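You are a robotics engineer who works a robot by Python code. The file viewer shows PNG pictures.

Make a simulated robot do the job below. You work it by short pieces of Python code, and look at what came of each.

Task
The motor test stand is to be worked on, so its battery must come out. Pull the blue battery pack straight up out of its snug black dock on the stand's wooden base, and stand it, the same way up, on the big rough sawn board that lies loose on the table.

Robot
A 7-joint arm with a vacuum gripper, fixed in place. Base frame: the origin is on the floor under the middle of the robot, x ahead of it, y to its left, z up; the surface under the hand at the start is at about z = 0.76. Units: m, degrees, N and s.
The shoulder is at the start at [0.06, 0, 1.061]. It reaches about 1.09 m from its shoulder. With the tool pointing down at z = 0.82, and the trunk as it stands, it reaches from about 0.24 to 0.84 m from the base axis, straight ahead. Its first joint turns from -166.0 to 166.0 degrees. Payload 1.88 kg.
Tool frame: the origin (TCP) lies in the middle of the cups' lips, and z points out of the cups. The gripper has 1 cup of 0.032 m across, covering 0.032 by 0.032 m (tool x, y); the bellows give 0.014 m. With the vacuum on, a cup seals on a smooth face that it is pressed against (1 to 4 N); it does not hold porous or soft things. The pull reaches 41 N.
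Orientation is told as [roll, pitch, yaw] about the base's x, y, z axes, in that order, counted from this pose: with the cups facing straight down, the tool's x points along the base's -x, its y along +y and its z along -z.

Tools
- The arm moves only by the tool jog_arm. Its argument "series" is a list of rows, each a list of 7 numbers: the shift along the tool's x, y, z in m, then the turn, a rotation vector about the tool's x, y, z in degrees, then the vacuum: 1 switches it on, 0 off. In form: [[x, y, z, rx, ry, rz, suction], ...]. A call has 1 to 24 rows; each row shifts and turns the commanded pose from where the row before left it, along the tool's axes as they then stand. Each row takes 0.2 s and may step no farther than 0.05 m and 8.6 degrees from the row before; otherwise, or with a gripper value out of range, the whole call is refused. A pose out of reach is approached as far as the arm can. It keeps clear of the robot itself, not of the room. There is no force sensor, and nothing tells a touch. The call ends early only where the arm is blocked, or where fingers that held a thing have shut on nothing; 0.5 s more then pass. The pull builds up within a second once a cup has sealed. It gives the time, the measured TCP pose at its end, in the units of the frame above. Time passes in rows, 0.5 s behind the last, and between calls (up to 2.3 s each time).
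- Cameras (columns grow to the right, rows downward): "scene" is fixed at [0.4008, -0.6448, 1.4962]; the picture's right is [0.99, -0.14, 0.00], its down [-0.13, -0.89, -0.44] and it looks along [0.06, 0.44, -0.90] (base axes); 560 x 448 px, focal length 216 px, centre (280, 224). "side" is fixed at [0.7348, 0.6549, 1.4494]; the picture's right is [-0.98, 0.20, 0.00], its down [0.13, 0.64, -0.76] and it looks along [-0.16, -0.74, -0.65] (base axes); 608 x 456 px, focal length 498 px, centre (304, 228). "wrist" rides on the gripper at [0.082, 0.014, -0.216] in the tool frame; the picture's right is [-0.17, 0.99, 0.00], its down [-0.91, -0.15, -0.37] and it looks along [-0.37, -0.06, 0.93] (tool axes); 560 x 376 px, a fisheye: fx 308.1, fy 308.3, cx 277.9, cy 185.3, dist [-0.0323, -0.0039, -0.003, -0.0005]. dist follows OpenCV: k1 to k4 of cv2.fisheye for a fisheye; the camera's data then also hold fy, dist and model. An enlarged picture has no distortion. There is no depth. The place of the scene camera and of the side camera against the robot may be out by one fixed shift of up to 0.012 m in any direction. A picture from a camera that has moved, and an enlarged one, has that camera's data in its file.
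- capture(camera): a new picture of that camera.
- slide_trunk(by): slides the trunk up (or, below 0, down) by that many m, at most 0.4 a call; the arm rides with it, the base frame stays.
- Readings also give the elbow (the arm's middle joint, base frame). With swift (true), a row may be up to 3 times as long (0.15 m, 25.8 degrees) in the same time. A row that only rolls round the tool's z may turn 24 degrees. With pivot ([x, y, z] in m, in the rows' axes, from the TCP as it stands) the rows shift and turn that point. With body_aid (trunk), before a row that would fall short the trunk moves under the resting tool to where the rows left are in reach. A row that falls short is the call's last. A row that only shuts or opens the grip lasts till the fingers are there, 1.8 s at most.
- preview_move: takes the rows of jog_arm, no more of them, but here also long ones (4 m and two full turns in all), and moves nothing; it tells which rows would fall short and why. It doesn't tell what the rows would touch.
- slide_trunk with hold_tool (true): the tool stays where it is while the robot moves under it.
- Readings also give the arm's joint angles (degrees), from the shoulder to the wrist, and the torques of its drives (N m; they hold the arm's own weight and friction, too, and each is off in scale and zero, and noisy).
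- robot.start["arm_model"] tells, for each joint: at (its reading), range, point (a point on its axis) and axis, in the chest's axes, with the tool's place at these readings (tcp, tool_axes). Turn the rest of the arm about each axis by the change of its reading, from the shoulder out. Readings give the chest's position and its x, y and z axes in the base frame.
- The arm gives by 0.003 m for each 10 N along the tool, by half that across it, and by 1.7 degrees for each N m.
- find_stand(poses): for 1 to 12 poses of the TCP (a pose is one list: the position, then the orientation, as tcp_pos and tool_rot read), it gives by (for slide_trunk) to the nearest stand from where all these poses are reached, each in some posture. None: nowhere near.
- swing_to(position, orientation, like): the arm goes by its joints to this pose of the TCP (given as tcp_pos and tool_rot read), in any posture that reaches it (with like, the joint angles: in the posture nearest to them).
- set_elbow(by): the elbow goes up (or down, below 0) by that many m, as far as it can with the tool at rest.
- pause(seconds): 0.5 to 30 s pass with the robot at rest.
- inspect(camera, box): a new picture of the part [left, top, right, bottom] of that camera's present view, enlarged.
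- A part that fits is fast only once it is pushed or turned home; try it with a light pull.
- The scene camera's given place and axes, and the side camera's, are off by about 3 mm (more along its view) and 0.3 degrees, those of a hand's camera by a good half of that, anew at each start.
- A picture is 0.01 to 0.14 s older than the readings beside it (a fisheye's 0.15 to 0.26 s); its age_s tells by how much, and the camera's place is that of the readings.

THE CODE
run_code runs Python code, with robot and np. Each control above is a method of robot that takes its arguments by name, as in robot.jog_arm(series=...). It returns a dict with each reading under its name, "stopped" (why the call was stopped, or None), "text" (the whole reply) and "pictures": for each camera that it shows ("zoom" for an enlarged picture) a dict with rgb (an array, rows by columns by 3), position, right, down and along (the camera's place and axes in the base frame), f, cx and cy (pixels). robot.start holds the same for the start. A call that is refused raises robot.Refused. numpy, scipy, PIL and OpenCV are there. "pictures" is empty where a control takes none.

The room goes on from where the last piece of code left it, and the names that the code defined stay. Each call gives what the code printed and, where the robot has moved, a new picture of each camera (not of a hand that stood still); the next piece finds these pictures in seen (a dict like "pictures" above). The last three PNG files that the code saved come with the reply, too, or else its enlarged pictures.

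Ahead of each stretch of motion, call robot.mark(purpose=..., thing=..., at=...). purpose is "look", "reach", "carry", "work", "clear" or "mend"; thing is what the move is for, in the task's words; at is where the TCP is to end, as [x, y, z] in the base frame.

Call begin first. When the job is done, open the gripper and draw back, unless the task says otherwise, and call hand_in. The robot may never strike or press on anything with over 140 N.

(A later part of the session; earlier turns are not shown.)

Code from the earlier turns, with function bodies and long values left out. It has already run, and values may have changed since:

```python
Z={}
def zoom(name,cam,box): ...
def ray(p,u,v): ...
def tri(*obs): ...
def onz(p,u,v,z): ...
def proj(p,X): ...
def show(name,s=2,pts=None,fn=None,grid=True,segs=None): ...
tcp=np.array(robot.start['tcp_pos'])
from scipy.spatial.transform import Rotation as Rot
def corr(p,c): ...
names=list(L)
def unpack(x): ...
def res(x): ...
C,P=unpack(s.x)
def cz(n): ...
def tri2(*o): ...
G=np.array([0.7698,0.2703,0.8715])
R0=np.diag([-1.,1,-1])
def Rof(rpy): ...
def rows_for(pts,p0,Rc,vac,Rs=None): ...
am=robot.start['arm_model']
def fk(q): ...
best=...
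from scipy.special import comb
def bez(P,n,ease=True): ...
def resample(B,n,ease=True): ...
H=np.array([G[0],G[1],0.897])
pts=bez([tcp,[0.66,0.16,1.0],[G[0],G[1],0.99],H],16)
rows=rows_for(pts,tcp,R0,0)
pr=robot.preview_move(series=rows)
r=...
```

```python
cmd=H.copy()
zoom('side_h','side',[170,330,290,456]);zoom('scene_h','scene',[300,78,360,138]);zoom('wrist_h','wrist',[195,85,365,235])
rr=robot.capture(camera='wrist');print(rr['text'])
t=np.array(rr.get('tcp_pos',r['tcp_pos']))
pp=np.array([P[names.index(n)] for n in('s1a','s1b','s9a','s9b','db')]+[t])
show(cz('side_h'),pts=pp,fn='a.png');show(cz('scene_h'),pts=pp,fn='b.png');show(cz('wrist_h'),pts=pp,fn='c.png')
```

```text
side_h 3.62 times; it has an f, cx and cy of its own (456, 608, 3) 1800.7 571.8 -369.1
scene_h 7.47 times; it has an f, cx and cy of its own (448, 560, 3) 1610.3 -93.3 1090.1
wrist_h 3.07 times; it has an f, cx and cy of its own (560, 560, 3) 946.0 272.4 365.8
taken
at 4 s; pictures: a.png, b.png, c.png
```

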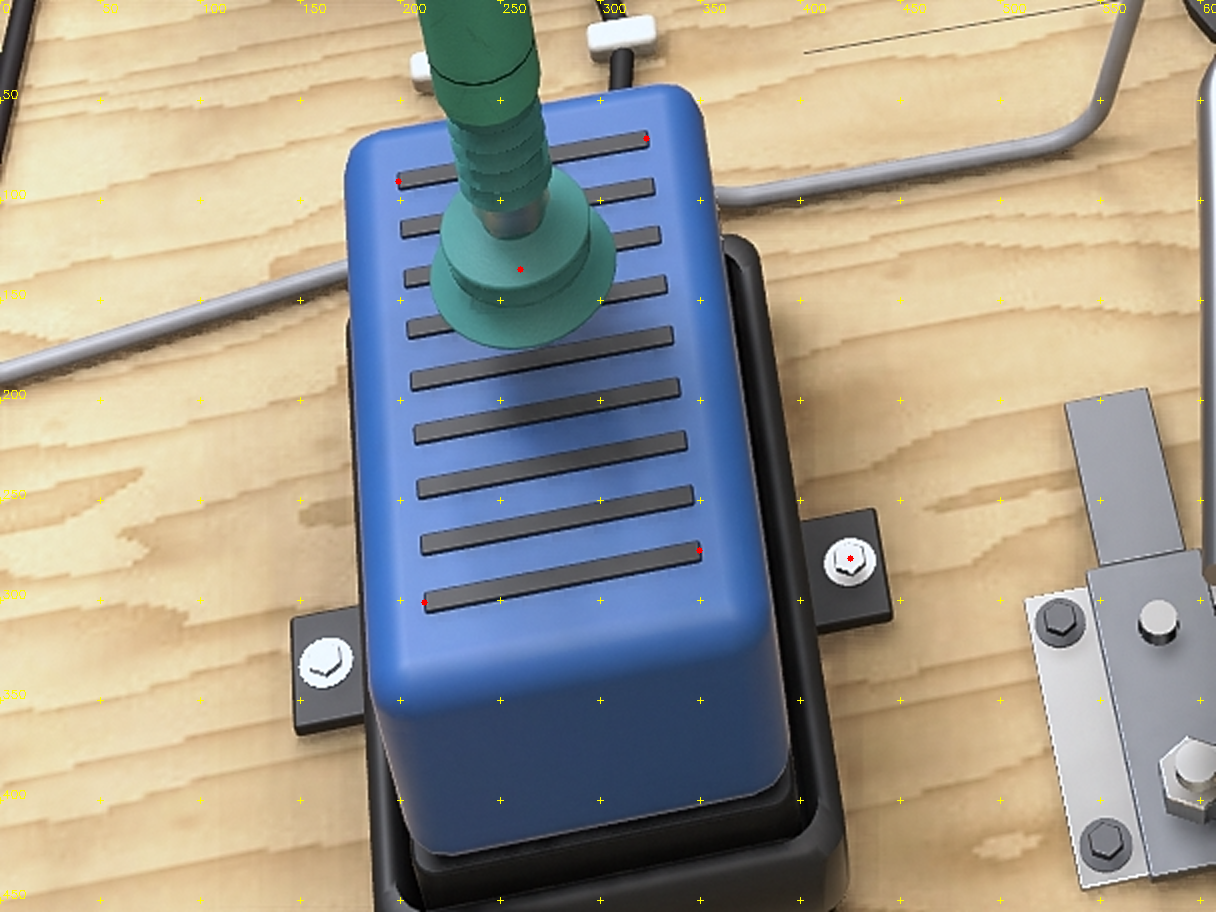

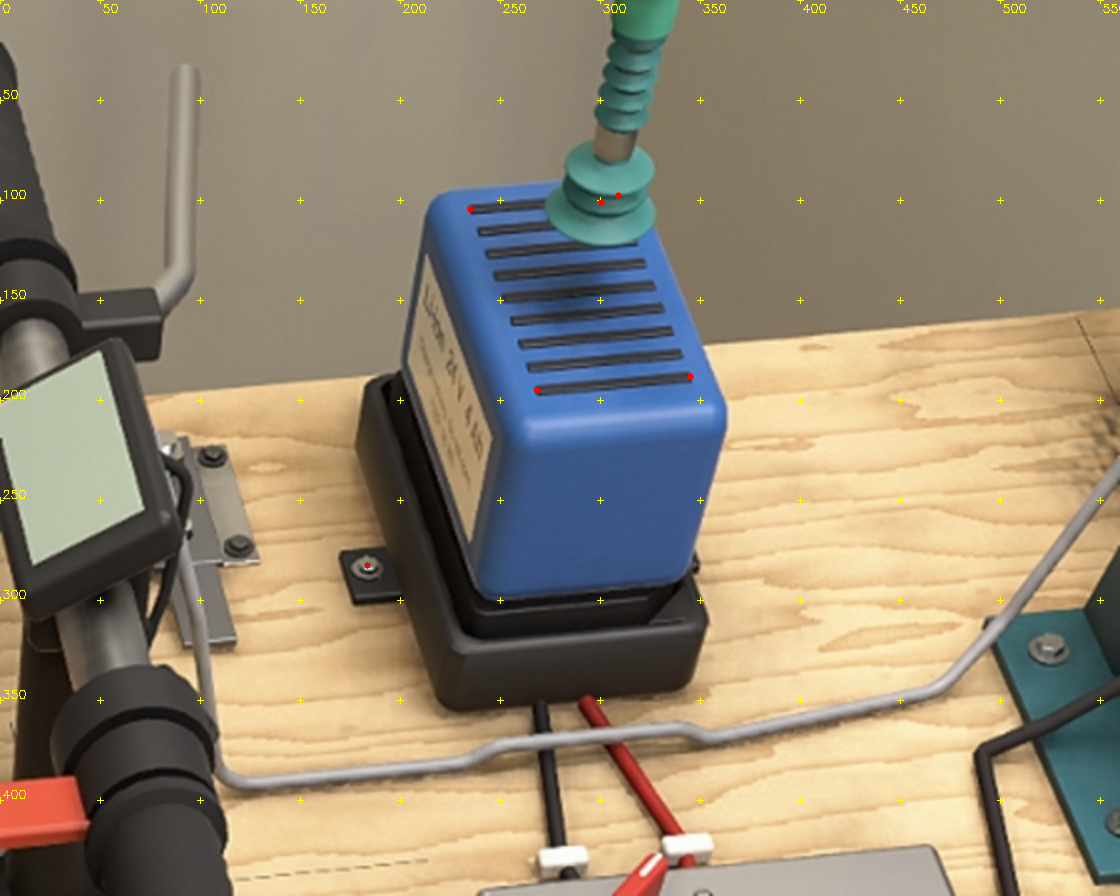

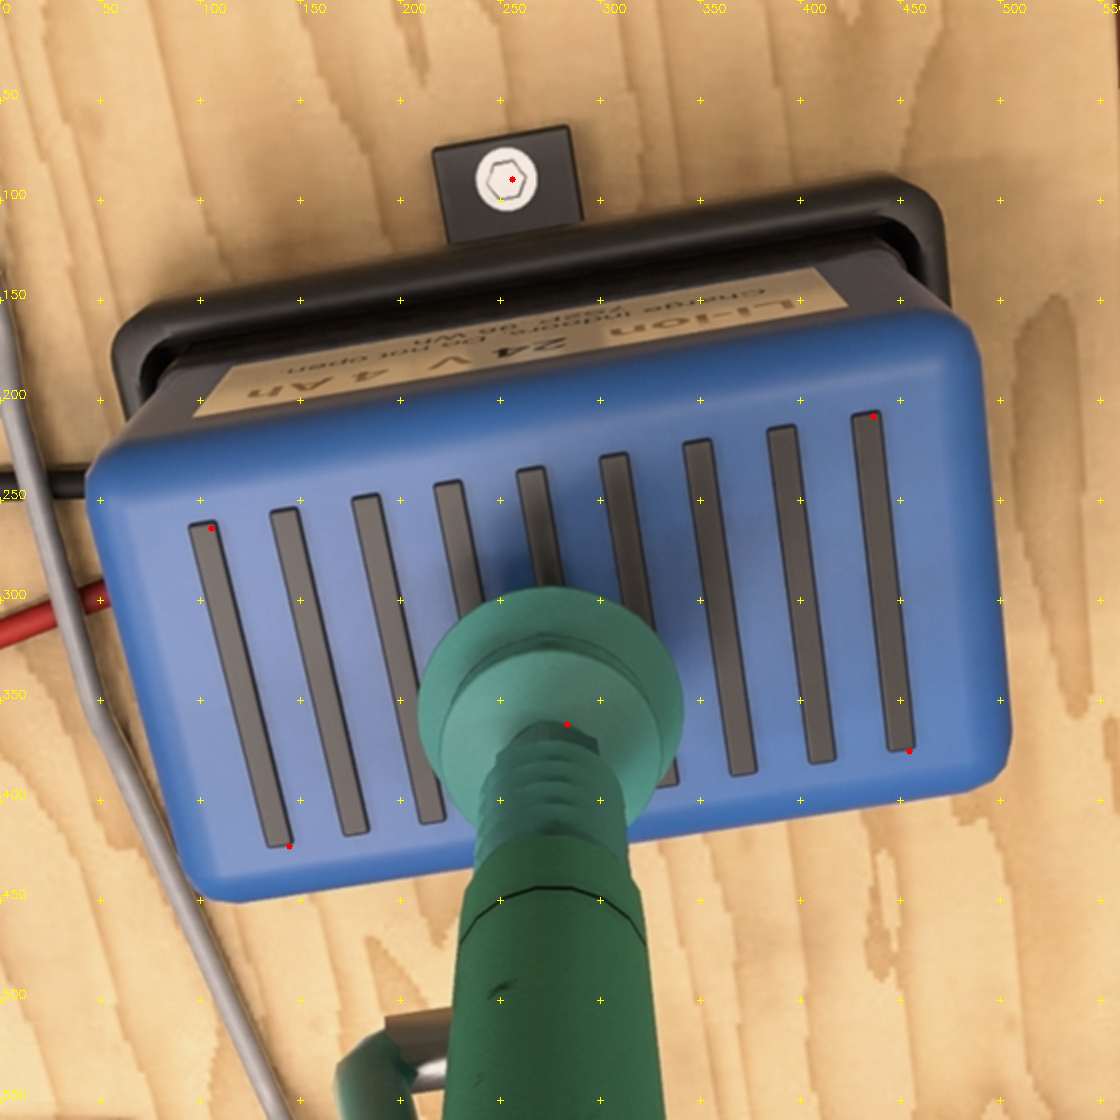

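```python
tq_free=np.array(r['joint torques'])
pts=[[G[0],G[1],z] for z in (0.889,0.880,0.873,0.868,0.8645,0.8645,0.8645)]
robot.mark(purpose='reach',thing='blue battery pack',at=[float(G[0]),float(G[1]),0.865])
r=robot.jog_arm(series=rows_for(pts,cmd,R0,[0,0,0,1,1,1,1]));cmd=np.array(pts[-1]);print(r['text'])
zoom('side_g','side',[170,330,290,456]);zoom('scene_g','scene',[300,78,360,138]);zoom('wrist_g','wrist',[195,85,365,235]);
```

```text
time: 5.9
tcp_pos: [0.7693, 0.269, 0.8699]
tool_rot: [-0.2, -0.1, -0.1]
joint angles: [-20.7, 65.7, -2.3, 35.5, -29.7, 97.4, -8.9]
joint torques: [-0.39, 2.78, 8.01, 8.93, 0.09, 1.31, -0.06]
elbow: [0.4101, 0.1302, 1.1974]
joints allow a turn about the tool's z of: [180.0, -160.0]
trunk travel left (down, up): [-0.504, 0.086]
chest position: [-0.0005, 0.0004, 1.0623]
chest axes: [[1.0, 0.0, 0.0003], [0.0, 1.0, -0.0004], [-0.0003, 0.0004, 1.0]]
side_g 3.62 times; it has an f, cx and cy of its own (456, 608, 3) 1800.7 571.8 -369.1
scene_g 7.47 times; it has an f, cx and cy of its own (448, 560, 3) 1610.3 -93.3 1090.1
wrist_g 3.07 times; it has an f, cx and cy of its own (560, 560, 3) 946.0 272.4 365.8
at 6 s; pictures: scene, wrist, side, 045_zoom.png, 046_zoom.png, 047_zoom.png
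```

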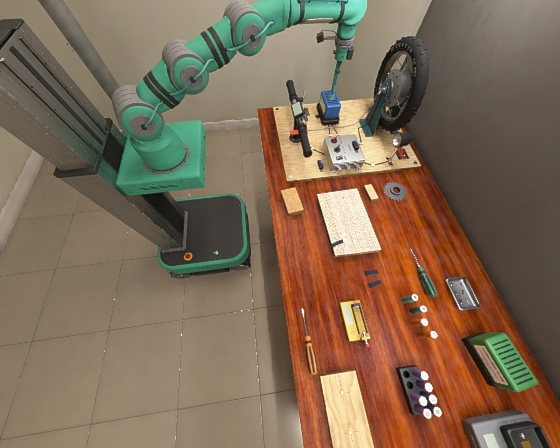

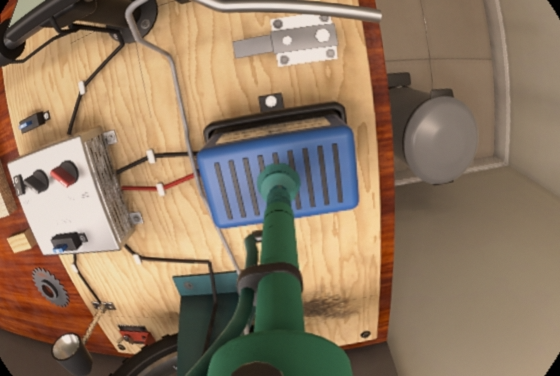

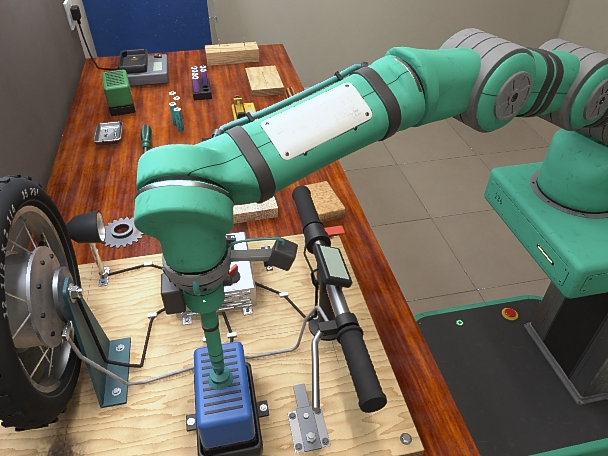

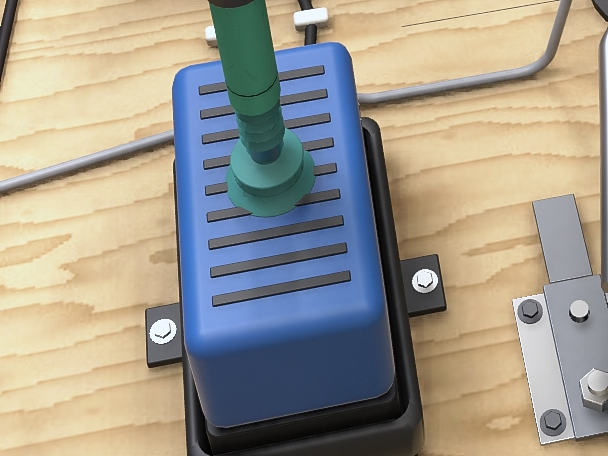

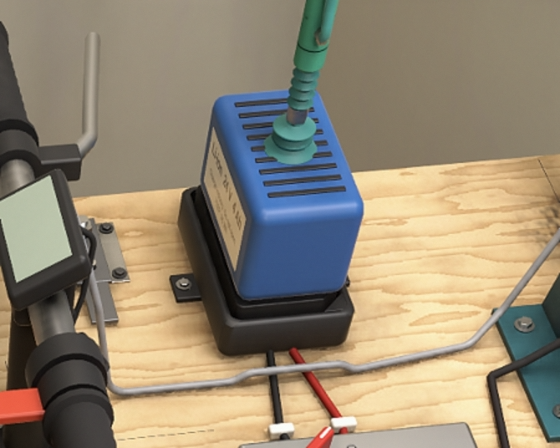

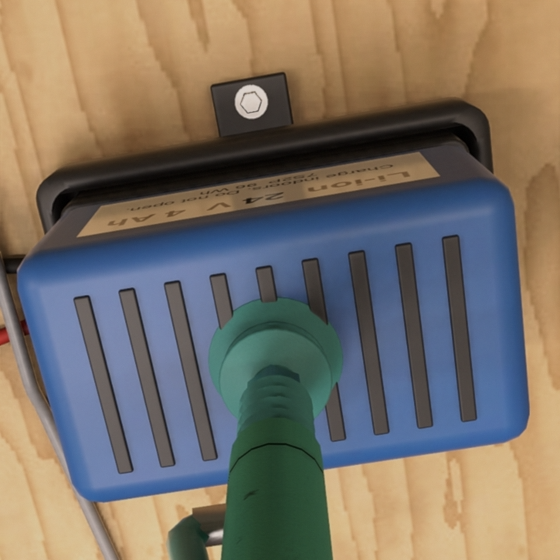

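```python
dz=[0.002,0.003,0.003,0.003,0.003,0.003,0.003,0.003,0.004,0.004,0.005,0.006,0.007,0.007,0.006,0.0035]
pts=[[G[0],G[1],z] for z in cmd[2]+np.cumsum(dz)]
robot.mark(purpose='work',thing='blue battery pack',at=[float(a) for a in pts[-1]])
r=robot.jog_arm(series=rows_for(pts,cmd,R0,1));cmd=np.array(pts[-1]);print(cmd,r['text'])
zoom('side_l','side',[160,310,300,456]);zoom('scene_l','scene',[300,68,366,134]);zoom('wrist_l','wrist',[195,85,365,235]);
```

```text
[0.7698 0.2703 0.93  ] time: 10.1
tcp_pos: [0.7686, 0.2683, 0.93]
tool_rot: [-0.2, 0.3, 0.0]
joint angles: [-20.7, 69.0, -7.8, 28.1, -36.1, 110.9, -15.2]
joint torques: [-0.34, -6.05, -0.09, 3.53, 0.15, 0.04, -0.14]
elbow: [0.412, 0.1346, 1.193]
joints allow a turn about the tool's z of: [200.0, -150.0]
trunk travel left (down, up): [-0.504, 0.086]
chest position: [-0.0002, 0.0005, 1.0622]
chest axes: [[1.0, 0.0, 0.0], [0.0, 1.0, -0.0006], [0.0, 0.0006, 1.0]]
side_l 3.12 times; it has an f, cx and cy of its own (456, 608, 3) 1554.0 535.1 -256.1
scene_l 6.79 times; it has an f, cx and cy of its own (448, 560, 3) 1463.9 -79.8 1058.9
wrist_l 3.07 times; it has an f, cx and cy of its own (560, 560, 3) 946.0 272.4 365.8
at 10 s; pictures: scene, wrist, side, 050_zoom.png, 051_zoom.png, 052_zoom.png
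```

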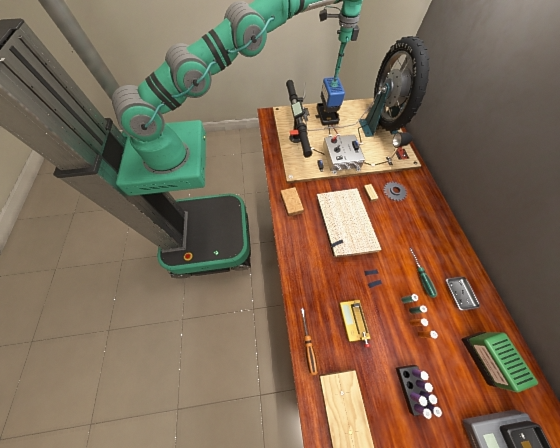

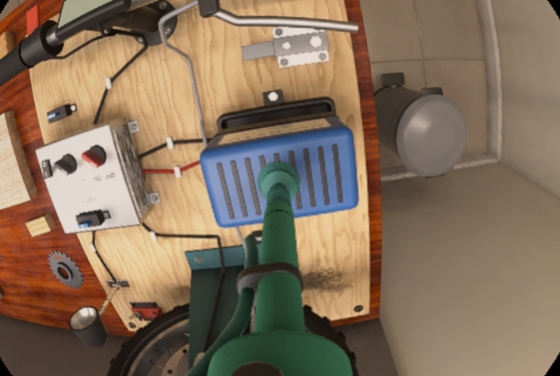

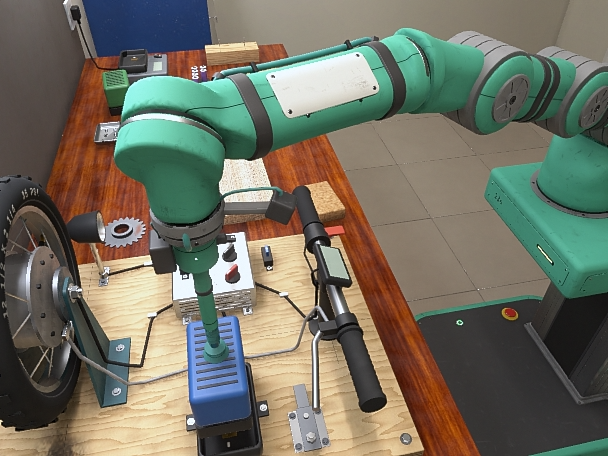

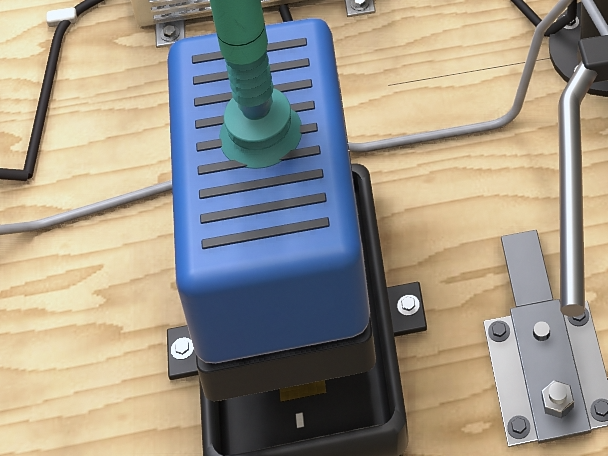

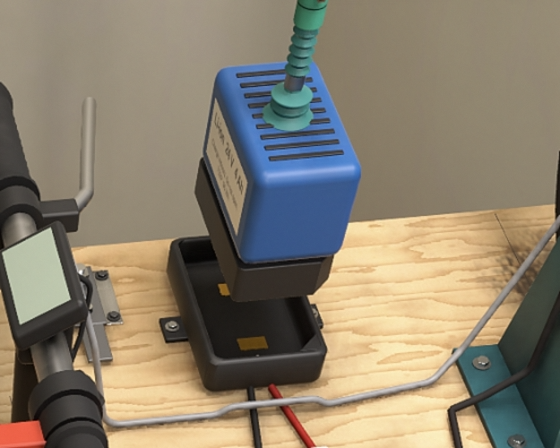

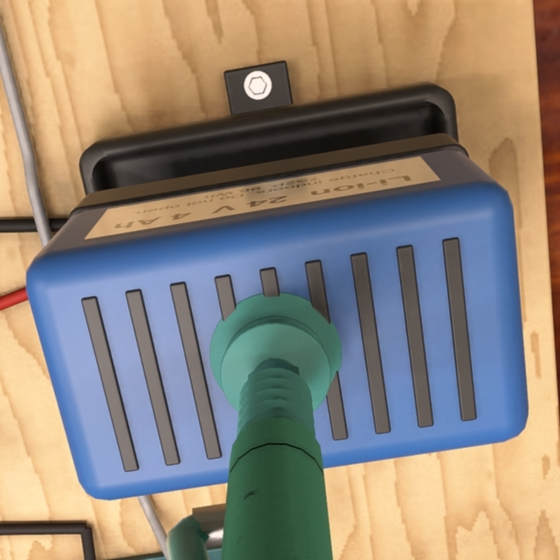

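```python
for o in ([('side_l',306.5,41.5),('scene_l',268.5,158.5)],[('side_l',192.5,60),('scene_l',343,152.5)],[('side_l',328.5,222),('scene_l',236.5,75.5)]):
    print(tri2(*o))
zoom('scene_f','scene',[318,88,354,118]);zoom('side_f','side',[185,395,265,450]);zoom('wrist_f','wrist',[200,90,360,170])
for n in('scene_f','side_f','wrist_f'):
    q=dict(Z[n]);q['rgb']=(255*(q['rgb']/255.)**0.5).astype(np.uint8);show(q,fn=n+'.png')
```

```text
(array([0.7468, 0.2266, 0.9295]), [0.0003, 0.0003])
(array([0.7945, 0.2264, 0.9294]), [0.0001, 0.0001])
(array([0.7471, 0.3143, 0.9293]), [0.0001, 0.0001])
scene_f 14.93 times; it has an f, cx and cy of its own (448, 560, 3) 3220.7 -556.3 2030.9
side_f 7.60 times; it has an f, cx and cy of its own (456, 608, 3) 3781.4 904.4 -1250.2
wrist_f 3.29 times; it has an f, cx and cy of its own (560, 560, 3) 1012.5 272.1 471.8
at 10 s; pictures: scene_f.png, side_f.png, wrist_f.png
```

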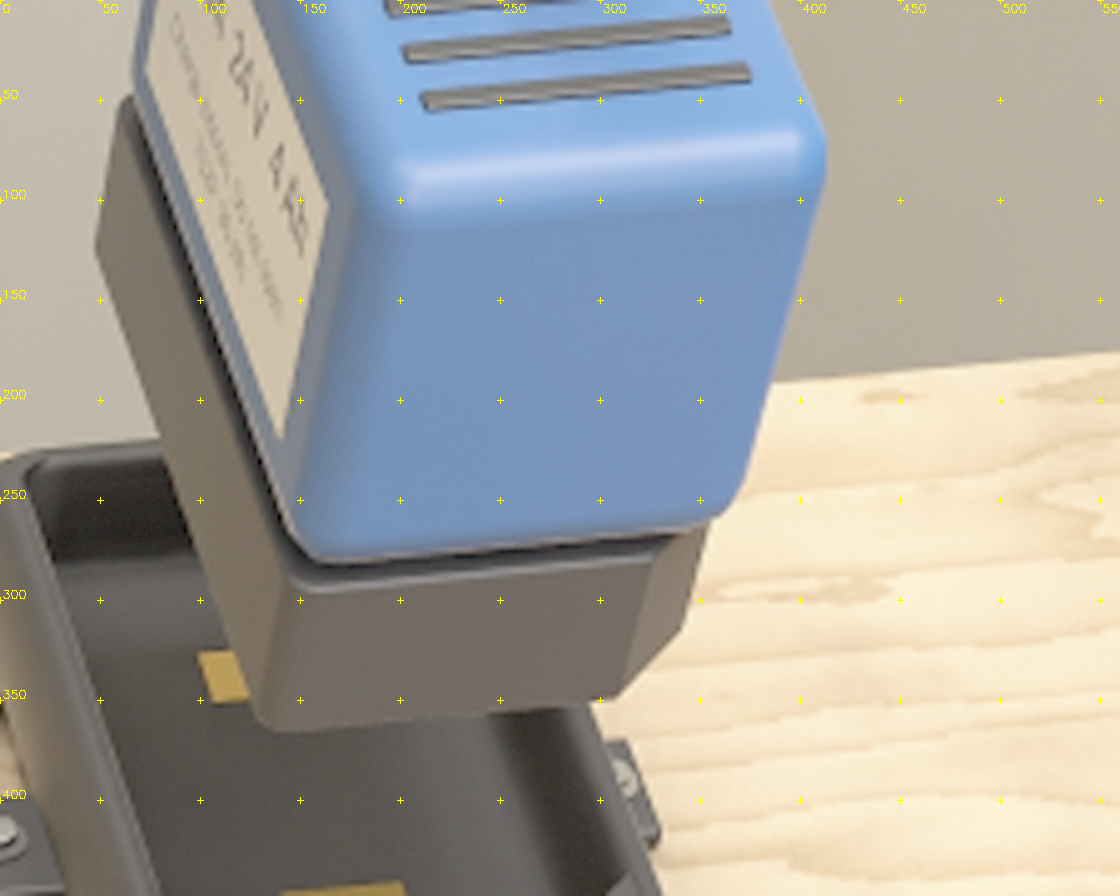

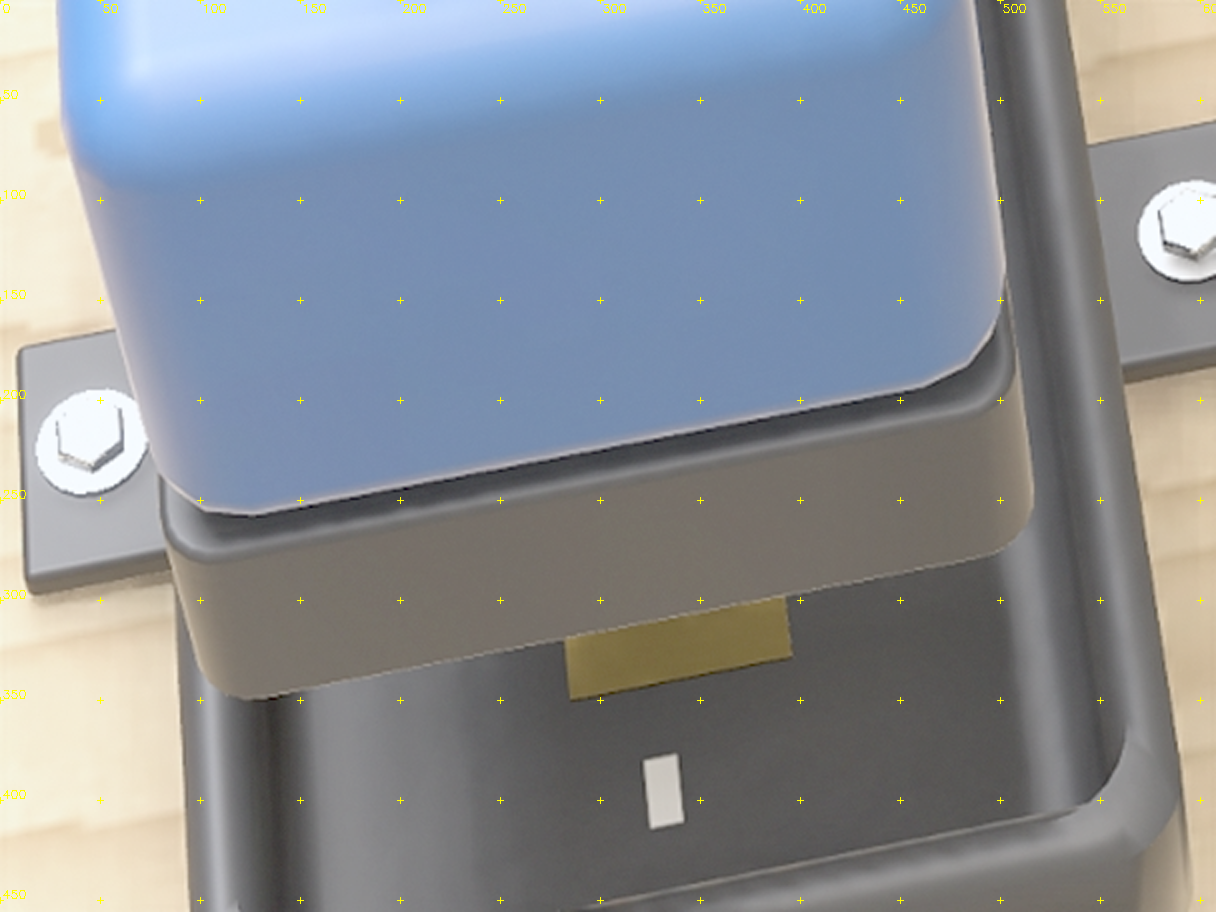

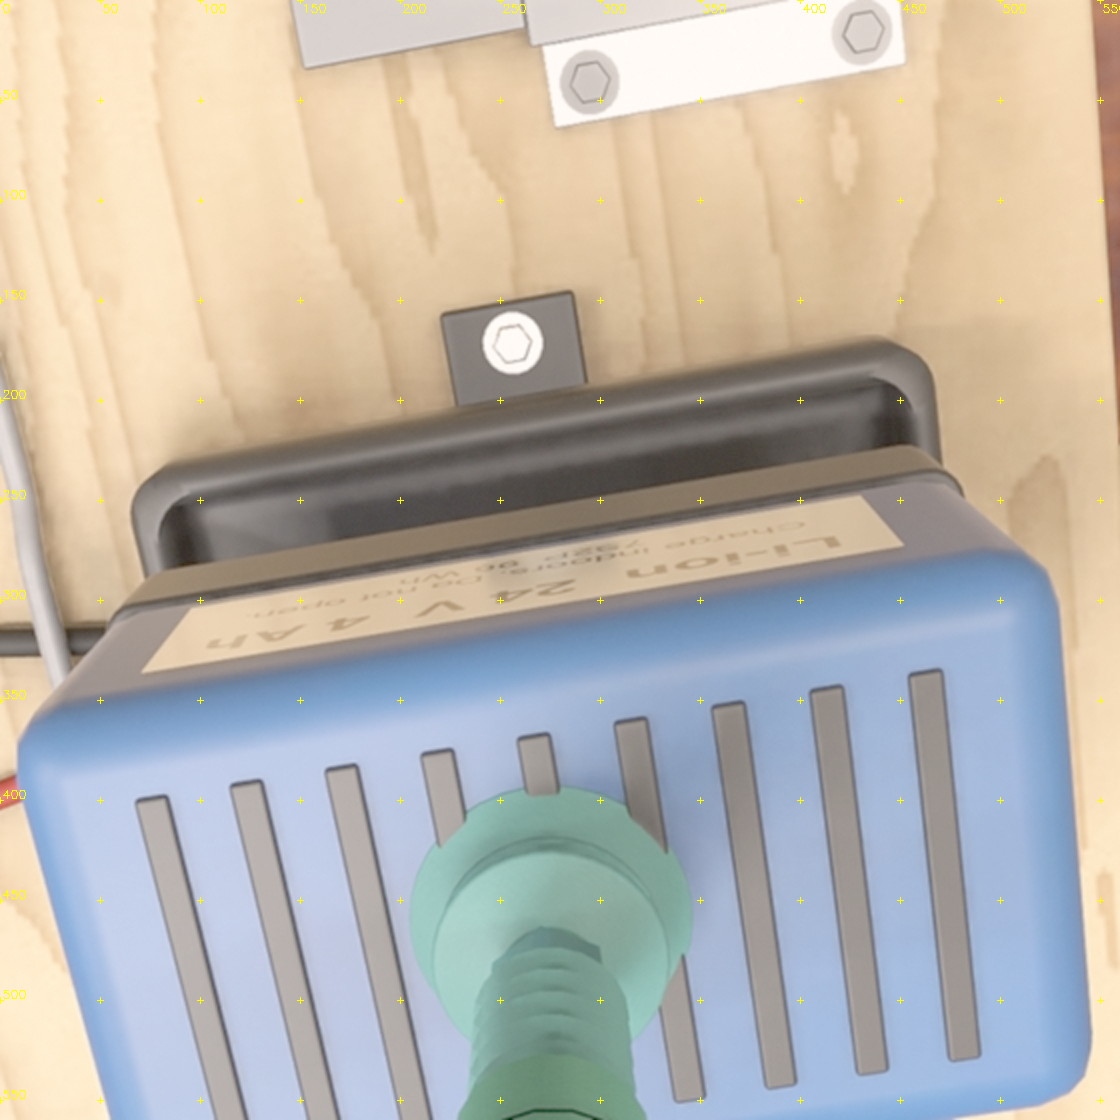

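```python
for z in (0.834,0.838,0.840,0.842,0.846):
    a=onz(cz('scene_f'),220,358,z);b=onz(cz('side_f'),310,313.5,z)
    print(z,a,b,(a[1]+b[1])/2,b[1]-a[1])
print('pad',tri2(('scene_f',99.5,326),('side_f',396,328.5)))
print('corner',tri2(('scene_f',48,124),('side_f',514,262),('wrist_f',452,222)))
A_,B_,C_=[P[names.index(n)] for n in('bA','bB','bC')]
print('board centre',(A_+C_)/2)
T=np.array([0.706,-0.295,0.897])
from scipy.interpolate import splprep,splev
ctrl=np.array([cmd,[0.768,0.262,0.955],[0.760,0.21,0.985],[0.748,0.10,0.988],[0.730,-0.08,0.988],[0.714,-0.22,0.98],[T[0],T[1],0.95],T])
from scipy.interpolate import BSpline
k=3;n=len(ctrl);kn=np.r_[[0]*k,np.linspace(0,1,n-k+1),[1]*k]
Bc=BSpline(kn,ctrl,k)(np.linspace(0,1,600))
pts=resample(Bc,24);print(pts.round(3),np.linalg.norm(np.diff(np.vstack([cmd,pts]),axis=0),axis=1).max())
rows=rows_for(pts,cmd,R0,1)
print(robot.preview_move(series=rows)['text'])
```

```text
0.834 [0.7696 0.2222 0.834 ] [0.7721 0.3261 0.834 ] 0.27415 0.10389999999999999
0.838 [0.7674 0.217  0.838 ] [0.7719 0.3282 0.838 ] 0.2726 0.1112
0.84 [0.7663 0.2144 0.84  ] [0.7718 0.3293 0.84  ] 0.27185 0.11489999999999997
0.842 [0.7652 0.2118 0.842 ] [0.7717 0.3304 0.842 ] 0.2711 0.11860000000000004
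0.846 [0.7631 0.2066 0.846 ] [0.7714 0.3325 0.846 ] 0.26955 0.1259
pad (array([0.7597, 0.3065, 0.7855]), [0.0002, 0.0002])
corner (array([0.7376, 0.3284, 0.8428]), [0.0003, 0.0006, 0.0009])
board centre [ 0.70562448 -0.31247917  0.78451256]
[[ 0.77   0.269  0.933]
 [ 0.769  0.266  0.94 ]
 [ 0.768  0.258  0.95 ]
 [ 0.765  0.244  0.962]
 [ 0.763  0.224  0.972]
 [ 0.759  0.198  0.98 ]
 [ 0.755  0.167  0.984]
 [ 0.752  0.133  0.987]
 [ 0.748  0.096  0.987]
 [ 0.744  0.057  0.988]
 [ 0.74   0.017  0.988]
 [ 0.735 -0.024  0.988]
 [ 0.731 -0.065  0.987]
 [ 0.727 -0.105  0.986]
 [ 0.723 -0.144  0.983]
 [ 0.719 -0.181  0.98 ]
 [ 0.715 -0.215  0.974]
 [ 0.711 -0.244  0.966]
 [ 0.709 -0.269  0.954]
 [ 0.707 -0.284  0.937]
 [ 0.706 -0.292  0.921]
 [ 0.706 -0.294  0.908]
 [ 0.706 -0.295  0.9  ]
 [ 0.706 -0.295  0.897]] 0.04126237265048374
every row is in reach
at 10 s; pictures: scene, wrist, side
```

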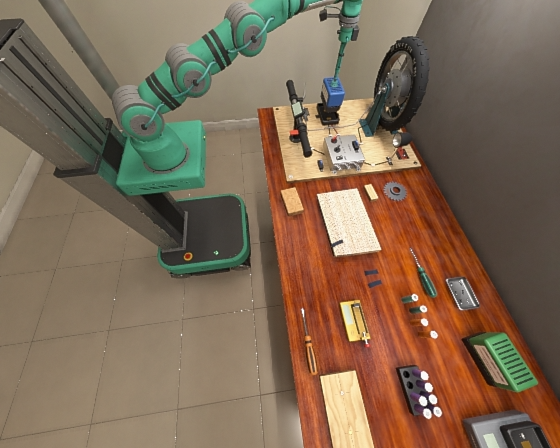

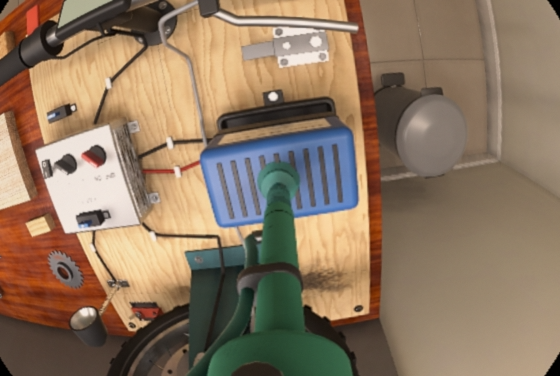

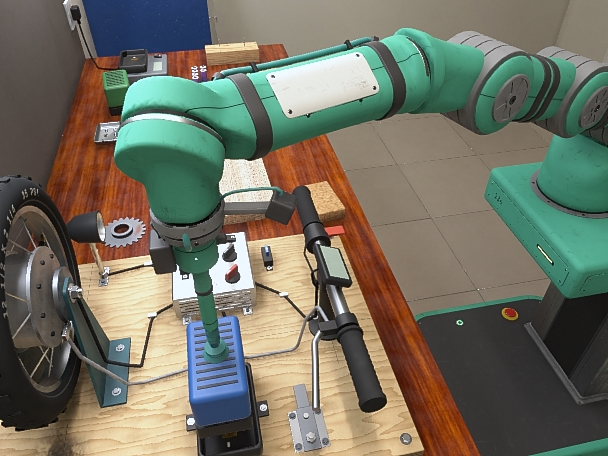

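```python
robot.mark(purpose='carry',thing='blue battery pack',at=[float(T[0]),float(T[1]),0.871])
r=robot.jog_arm(series=rows);cmd=np.array(pts[-1]);print(cmd,r['text'])
zoom('side_p','side',[175,115,300,235]);zoom('scene_p','scene',[310,170,400,262]);zoom('wrist_p','wrist',[130,50,400,250]);
```

```text
[ 0.706 -0.295  0.897] time: 15.3
tcp_pos: [0.7049, -0.2975, 0.8979]
tool_rot: [-0.1, 0.3, -0.1]
joint angles: [24.7, 49.5, 3.7, 53.5, -25.7, 87.3, -50.0]
joint torques: [-0.28, -4.97, 0.18, 3.35, 0.15, 0.11, -0.09]
elbow: [0.3622, -0.1398, 1.2768]
joints allow a turn about the tool's z of: [220.0, -120.0]
trunk travel left (down, up): [-0.504, 0.086]
chest position: [-0.0004, 0.0001, 1.0622]
chest axes: [[1.0, 0.0, 0.0001], [0.0, 1.0, -0.0002], [-0.0001, 0.0002, 1.0]]
side_p 3.80 times; it has an f, cx and cy of its own (456, 608, 3) 1890.7 556.7 429.4
scene_p 4.87 times; it has an f, cx and cy of its own (448, 560, 3) 1050.2 -85.2 263.0
wrist_p 1.76 times; it has an f, cx and cy of its own (560, 560, 3) 543.5 311.4 358.6
at 15 s; pictures: scene, wrist, side, 060_zoom.png, 061_zoom.png, 062_zoom.png
```

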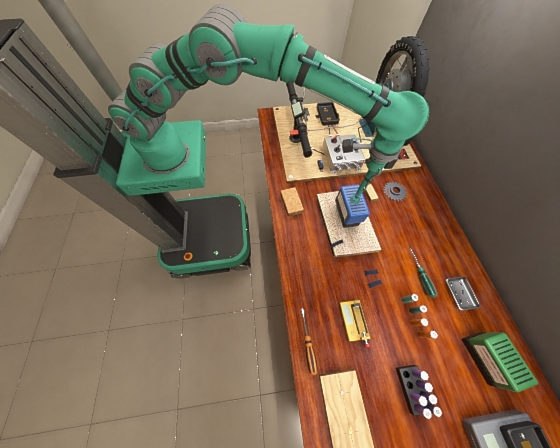

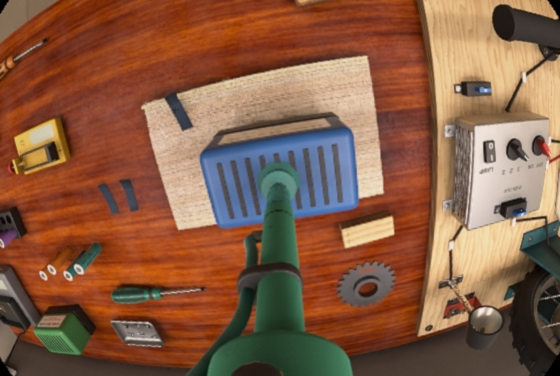

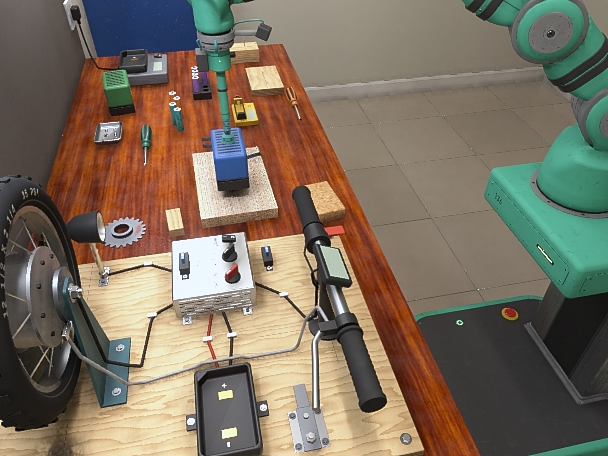

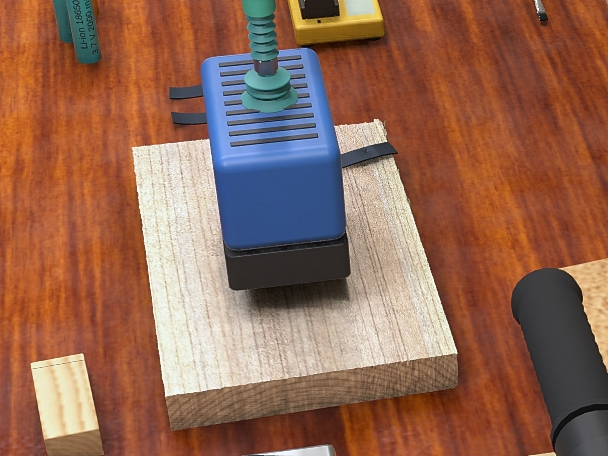

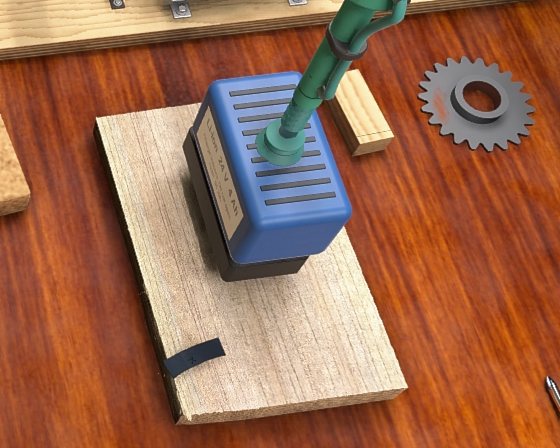

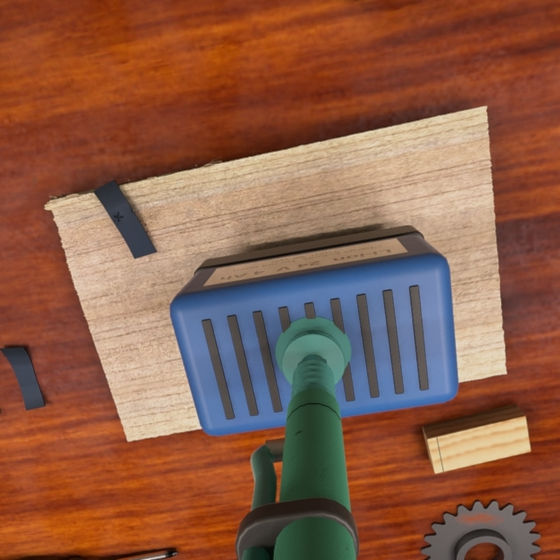

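```python
ribs=[tri2(('side_p',317.5,136),('scene_p',230,94)),tri2(('side_p',230.5,143.5),('scene_p',295.5,87)),tri2(('side_p',301,57.5),('scene_p',265.5,202.5)),tri2(('side_p',220,65),('scene_p',335,195))]
for x in ribs:print(x)
top=np.mean([x[0][2] for x in ribs]);print('bottom',top-0.0866,'gap',top-0.0866-0.7845)
print(tri2(('side_p',457,353),('scene_p',97,118),('wrist_p',486,106)),tri2(('side_p',133,147),('scene_p',408,387),('wrist_p',128,441)),tri2(('side_p',166,396),('wrist_p',507,374)))
```

```text
(array([ 0.6827, -0.2492,  0.8964]), [0.0, 0.0])
(array([ 0.7299, -0.25  ,  0.8969]), [0.0004, 0.0004])
(array([ 0.6826, -0.3368,  0.8964]), [0.0, 0.0])
(array([ 0.7297, -0.3377,  0.8965]), [0.0001, 0.0001])
bottom 0.80995 gap 0.025449999999999973
(array([ 0.62  , -0.1844,  0.7843]), [0.0005, 0.0003, 0.0006]) (array([ 0.7916, -0.4416,  0.7844]), [0.0004, 0.0006, 0.0003]) (array([ 0.784 , -0.1794,  0.7844]), [0.0005, 0.0005])
at 15 s; pictures: none, as the robot has not moved
```

```python
pts=[[T[0],T[1],z] for z in (0.893,0.887,0.881,0.8765,0.8735,0.8715,0.8702)]
robot.mark(purpose='carry',thing='blue battery pack',at=[float(a) for a in pts[-1]])
r=robot.jog_arm(series=rows_for(pts,cmd,R0,1));cmd=np.array(pts[-1]);print(cmd,r['text'])
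zoom('side_q','side',[175,115,300,235]);zoom('scene_q','scene',[310,170,400,262]);
```

```text
[ 0.706  -0.295   0.8702] time: 17.5
tcp_pos: [0.7063, -0.2957, 0.8736]
tool_rot: [-0.2, 0.3, 0.0]
joint angles: [24.5, 50.4, 5.0, 54.0, -24.5, 84.0, -48.7]
joint torques: [-0.43, -2.48, 3.25, 5.22, 0.38, 0.05, 0.0]
elbow: [0.3678, -0.1377, 1.2687]
joints allow a turn about the tool's z of: [220.0, -120.0]
trunk travel left (down, up): [-0.504, 0.086]
chest position: [-0.0006, 0.0002, 1.0623]
chest axes: [[1.0, 0.0, 0.0004], [0.0, 1.0, -0.0003], [-0.0004, 0.0003, 1.0]]
side_q 3.80 times; it has an f, cx and cy of its own (456, 608, 3) 1890.7 556.7 429.4
scene_q 4.87 times; it has an f, cx and cy of its own (448, 560, 3) 1050.2 -85.2 263.0
at 18 s; pictures: scene, wrist, side, 065_zoom.png, 066_zoom.png
```

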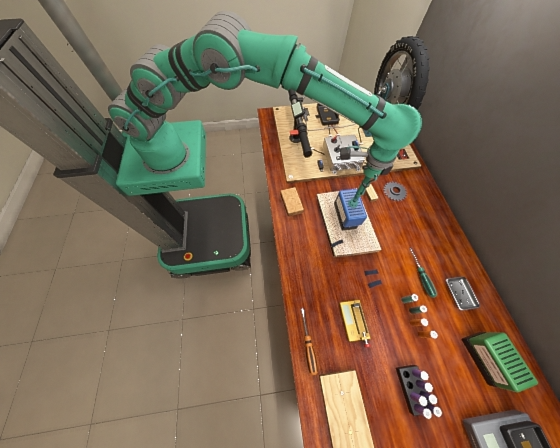

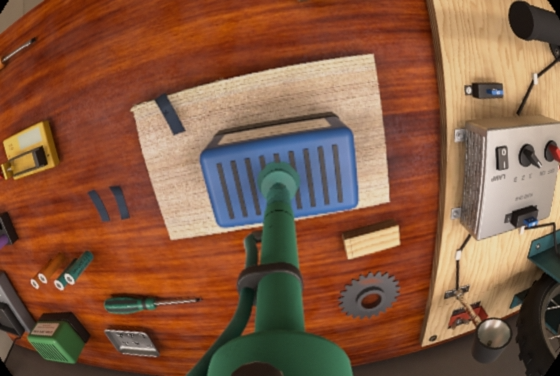

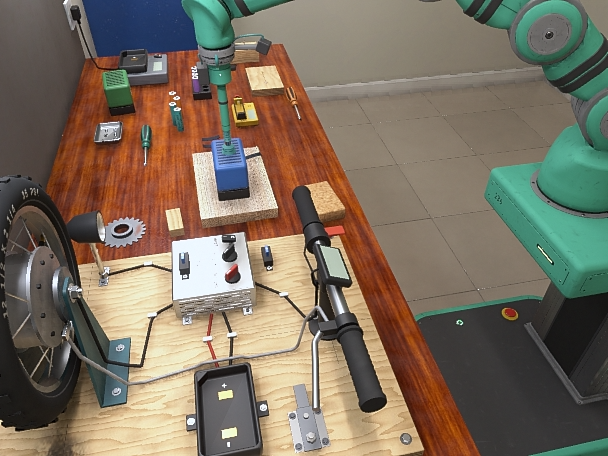

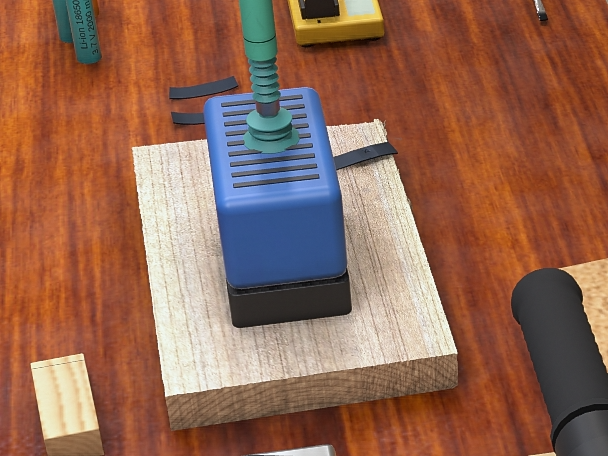

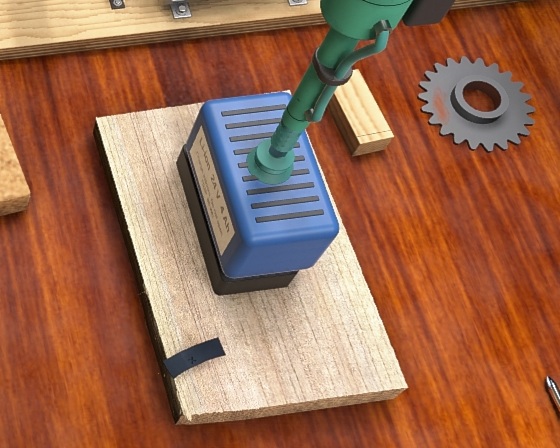

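```python
ribs=[tri2(('side_q',319.5,177),('scene_q',222,112.5)),tri2(('side_q',233.5,186),('scene_q',285.5,106.5)),tri2(('side_q',303,97),('scene_q',256,219.5)),tri2(('side_q',222.5,104.5),('scene_q',323,212))]
for x in ribs:print(x)
print(np.mean([x[0][2] for x in ribs])-0.0866)
```

```text
(array([ 0.684 , -0.2474,  0.871 ]), [0.0002, 0.0002])
(array([ 0.7315, -0.2484,  0.8706]), [0.0001, 0.0001])
(array([ 0.6839, -0.3358,  0.8707]), [0.0002, 0.0002])
(array([ 0.7311, -0.3365,  0.8709]), [0.0001, 0.0001])
0.7842
at 18 s; pictures: none, as the robot has not moved
```

```python
pts=[[T[0],T[1],z] for z in (0.8702,0.8702,0.8702,0.8702,0.873,0.879,0.890,0.908,0.932,0.956,0.974,0.982)]
robot.mark(purpose='clear',thing='blue battery pack',at=[float(a) for a in pts[-1]])
r=robot.jog_arm(series=rows_for(pts,cmd,R0,0));cmd=np.array(pts[-1]);print(cmd,r['text'])
zoom('side_e','side',[175,115,300,235]);zoom('scene_e','scene',[310,170,400,262]);zoom('side_stand2','side',[130,200,430,456]);
```

```text
[ 0.706 -0.295  0.982] time: 21.8
tcp_pos: [0.7058, -0.2963, 0.9838]
tool_rot: [-0.2, 0.3, 0.0]
joint angles: [24.5, 49.7, -1.5, 47.8, -31.6, 101.3, -55.9]
joint torques: [-0.19, -29.01, -18.21, -8.48, 0.18, 0.05, -0.12]
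elbow: [0.352, -0.1352, 1.2876]
joints allow a turn about the tool's z of: [230.0, -110.0]
trunk travel left (down, up): [-0.504, 0.086]
chest position: [0.0008, -0.0008, 1.0609]
chest axes: [[1.0, 0.0, -0.0009], [0.0, 1.0, 0.0002], [0.0009, -0.0002, 1.0]]
side_e 3.80 times; it has an f, cx and cy of its own (456, 608, 3) 1890.7 556.7 429.4
scene_e 4.87 times; it has an f, cx and cy of its own (448, 560, 3) 1050.2 -85.2 263.0
side_stand2 1.78 times; it has an f, cx and cy of its own (456, 608, 3) 886.3 346.8 49.9
at 22 s; pictures: scene, wrist, side, 069_zoom.png, 070_zoom.png, 071_zoom.png
```

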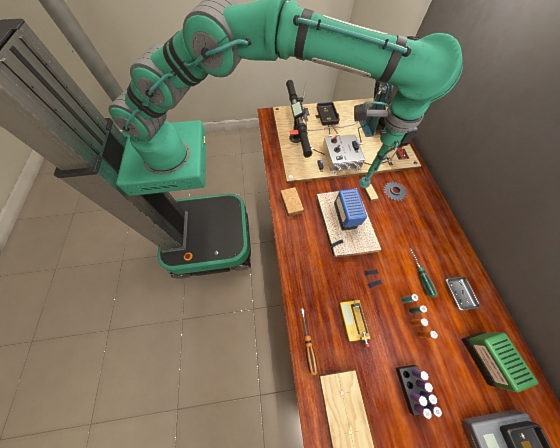

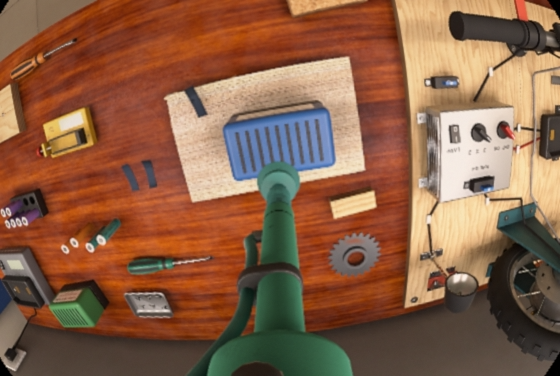

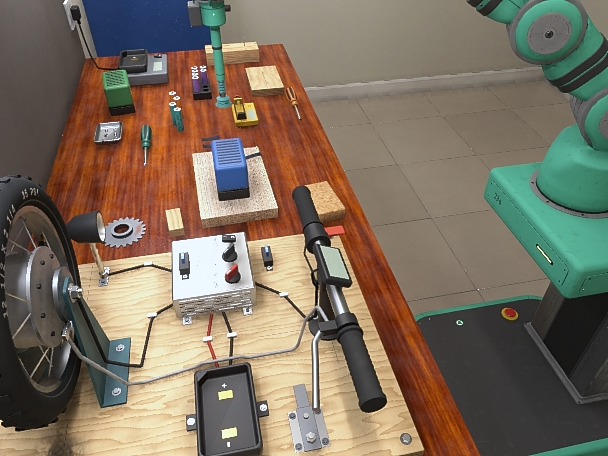

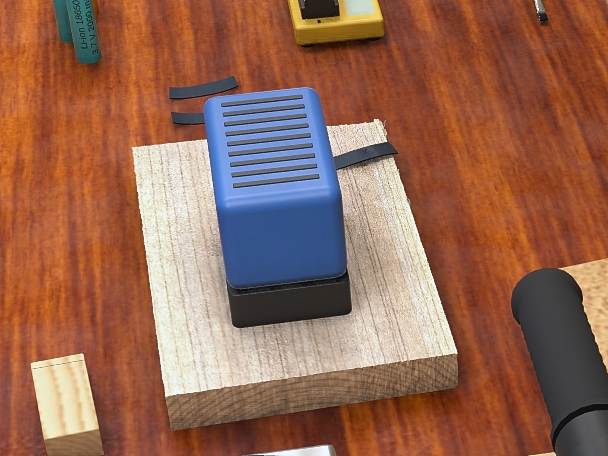

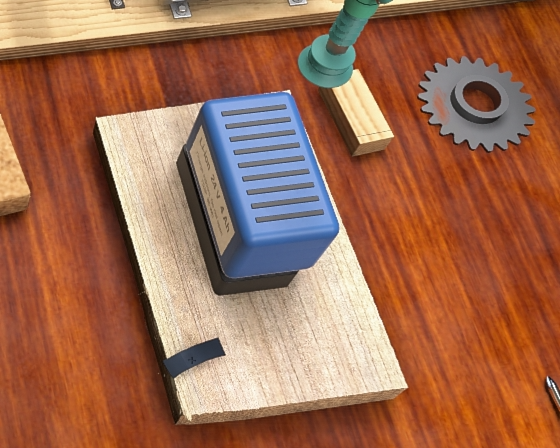

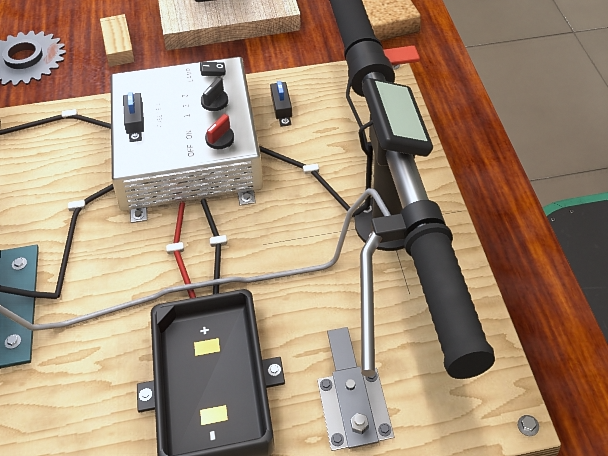

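Request:
hand_in()

```text
Handed in.
```

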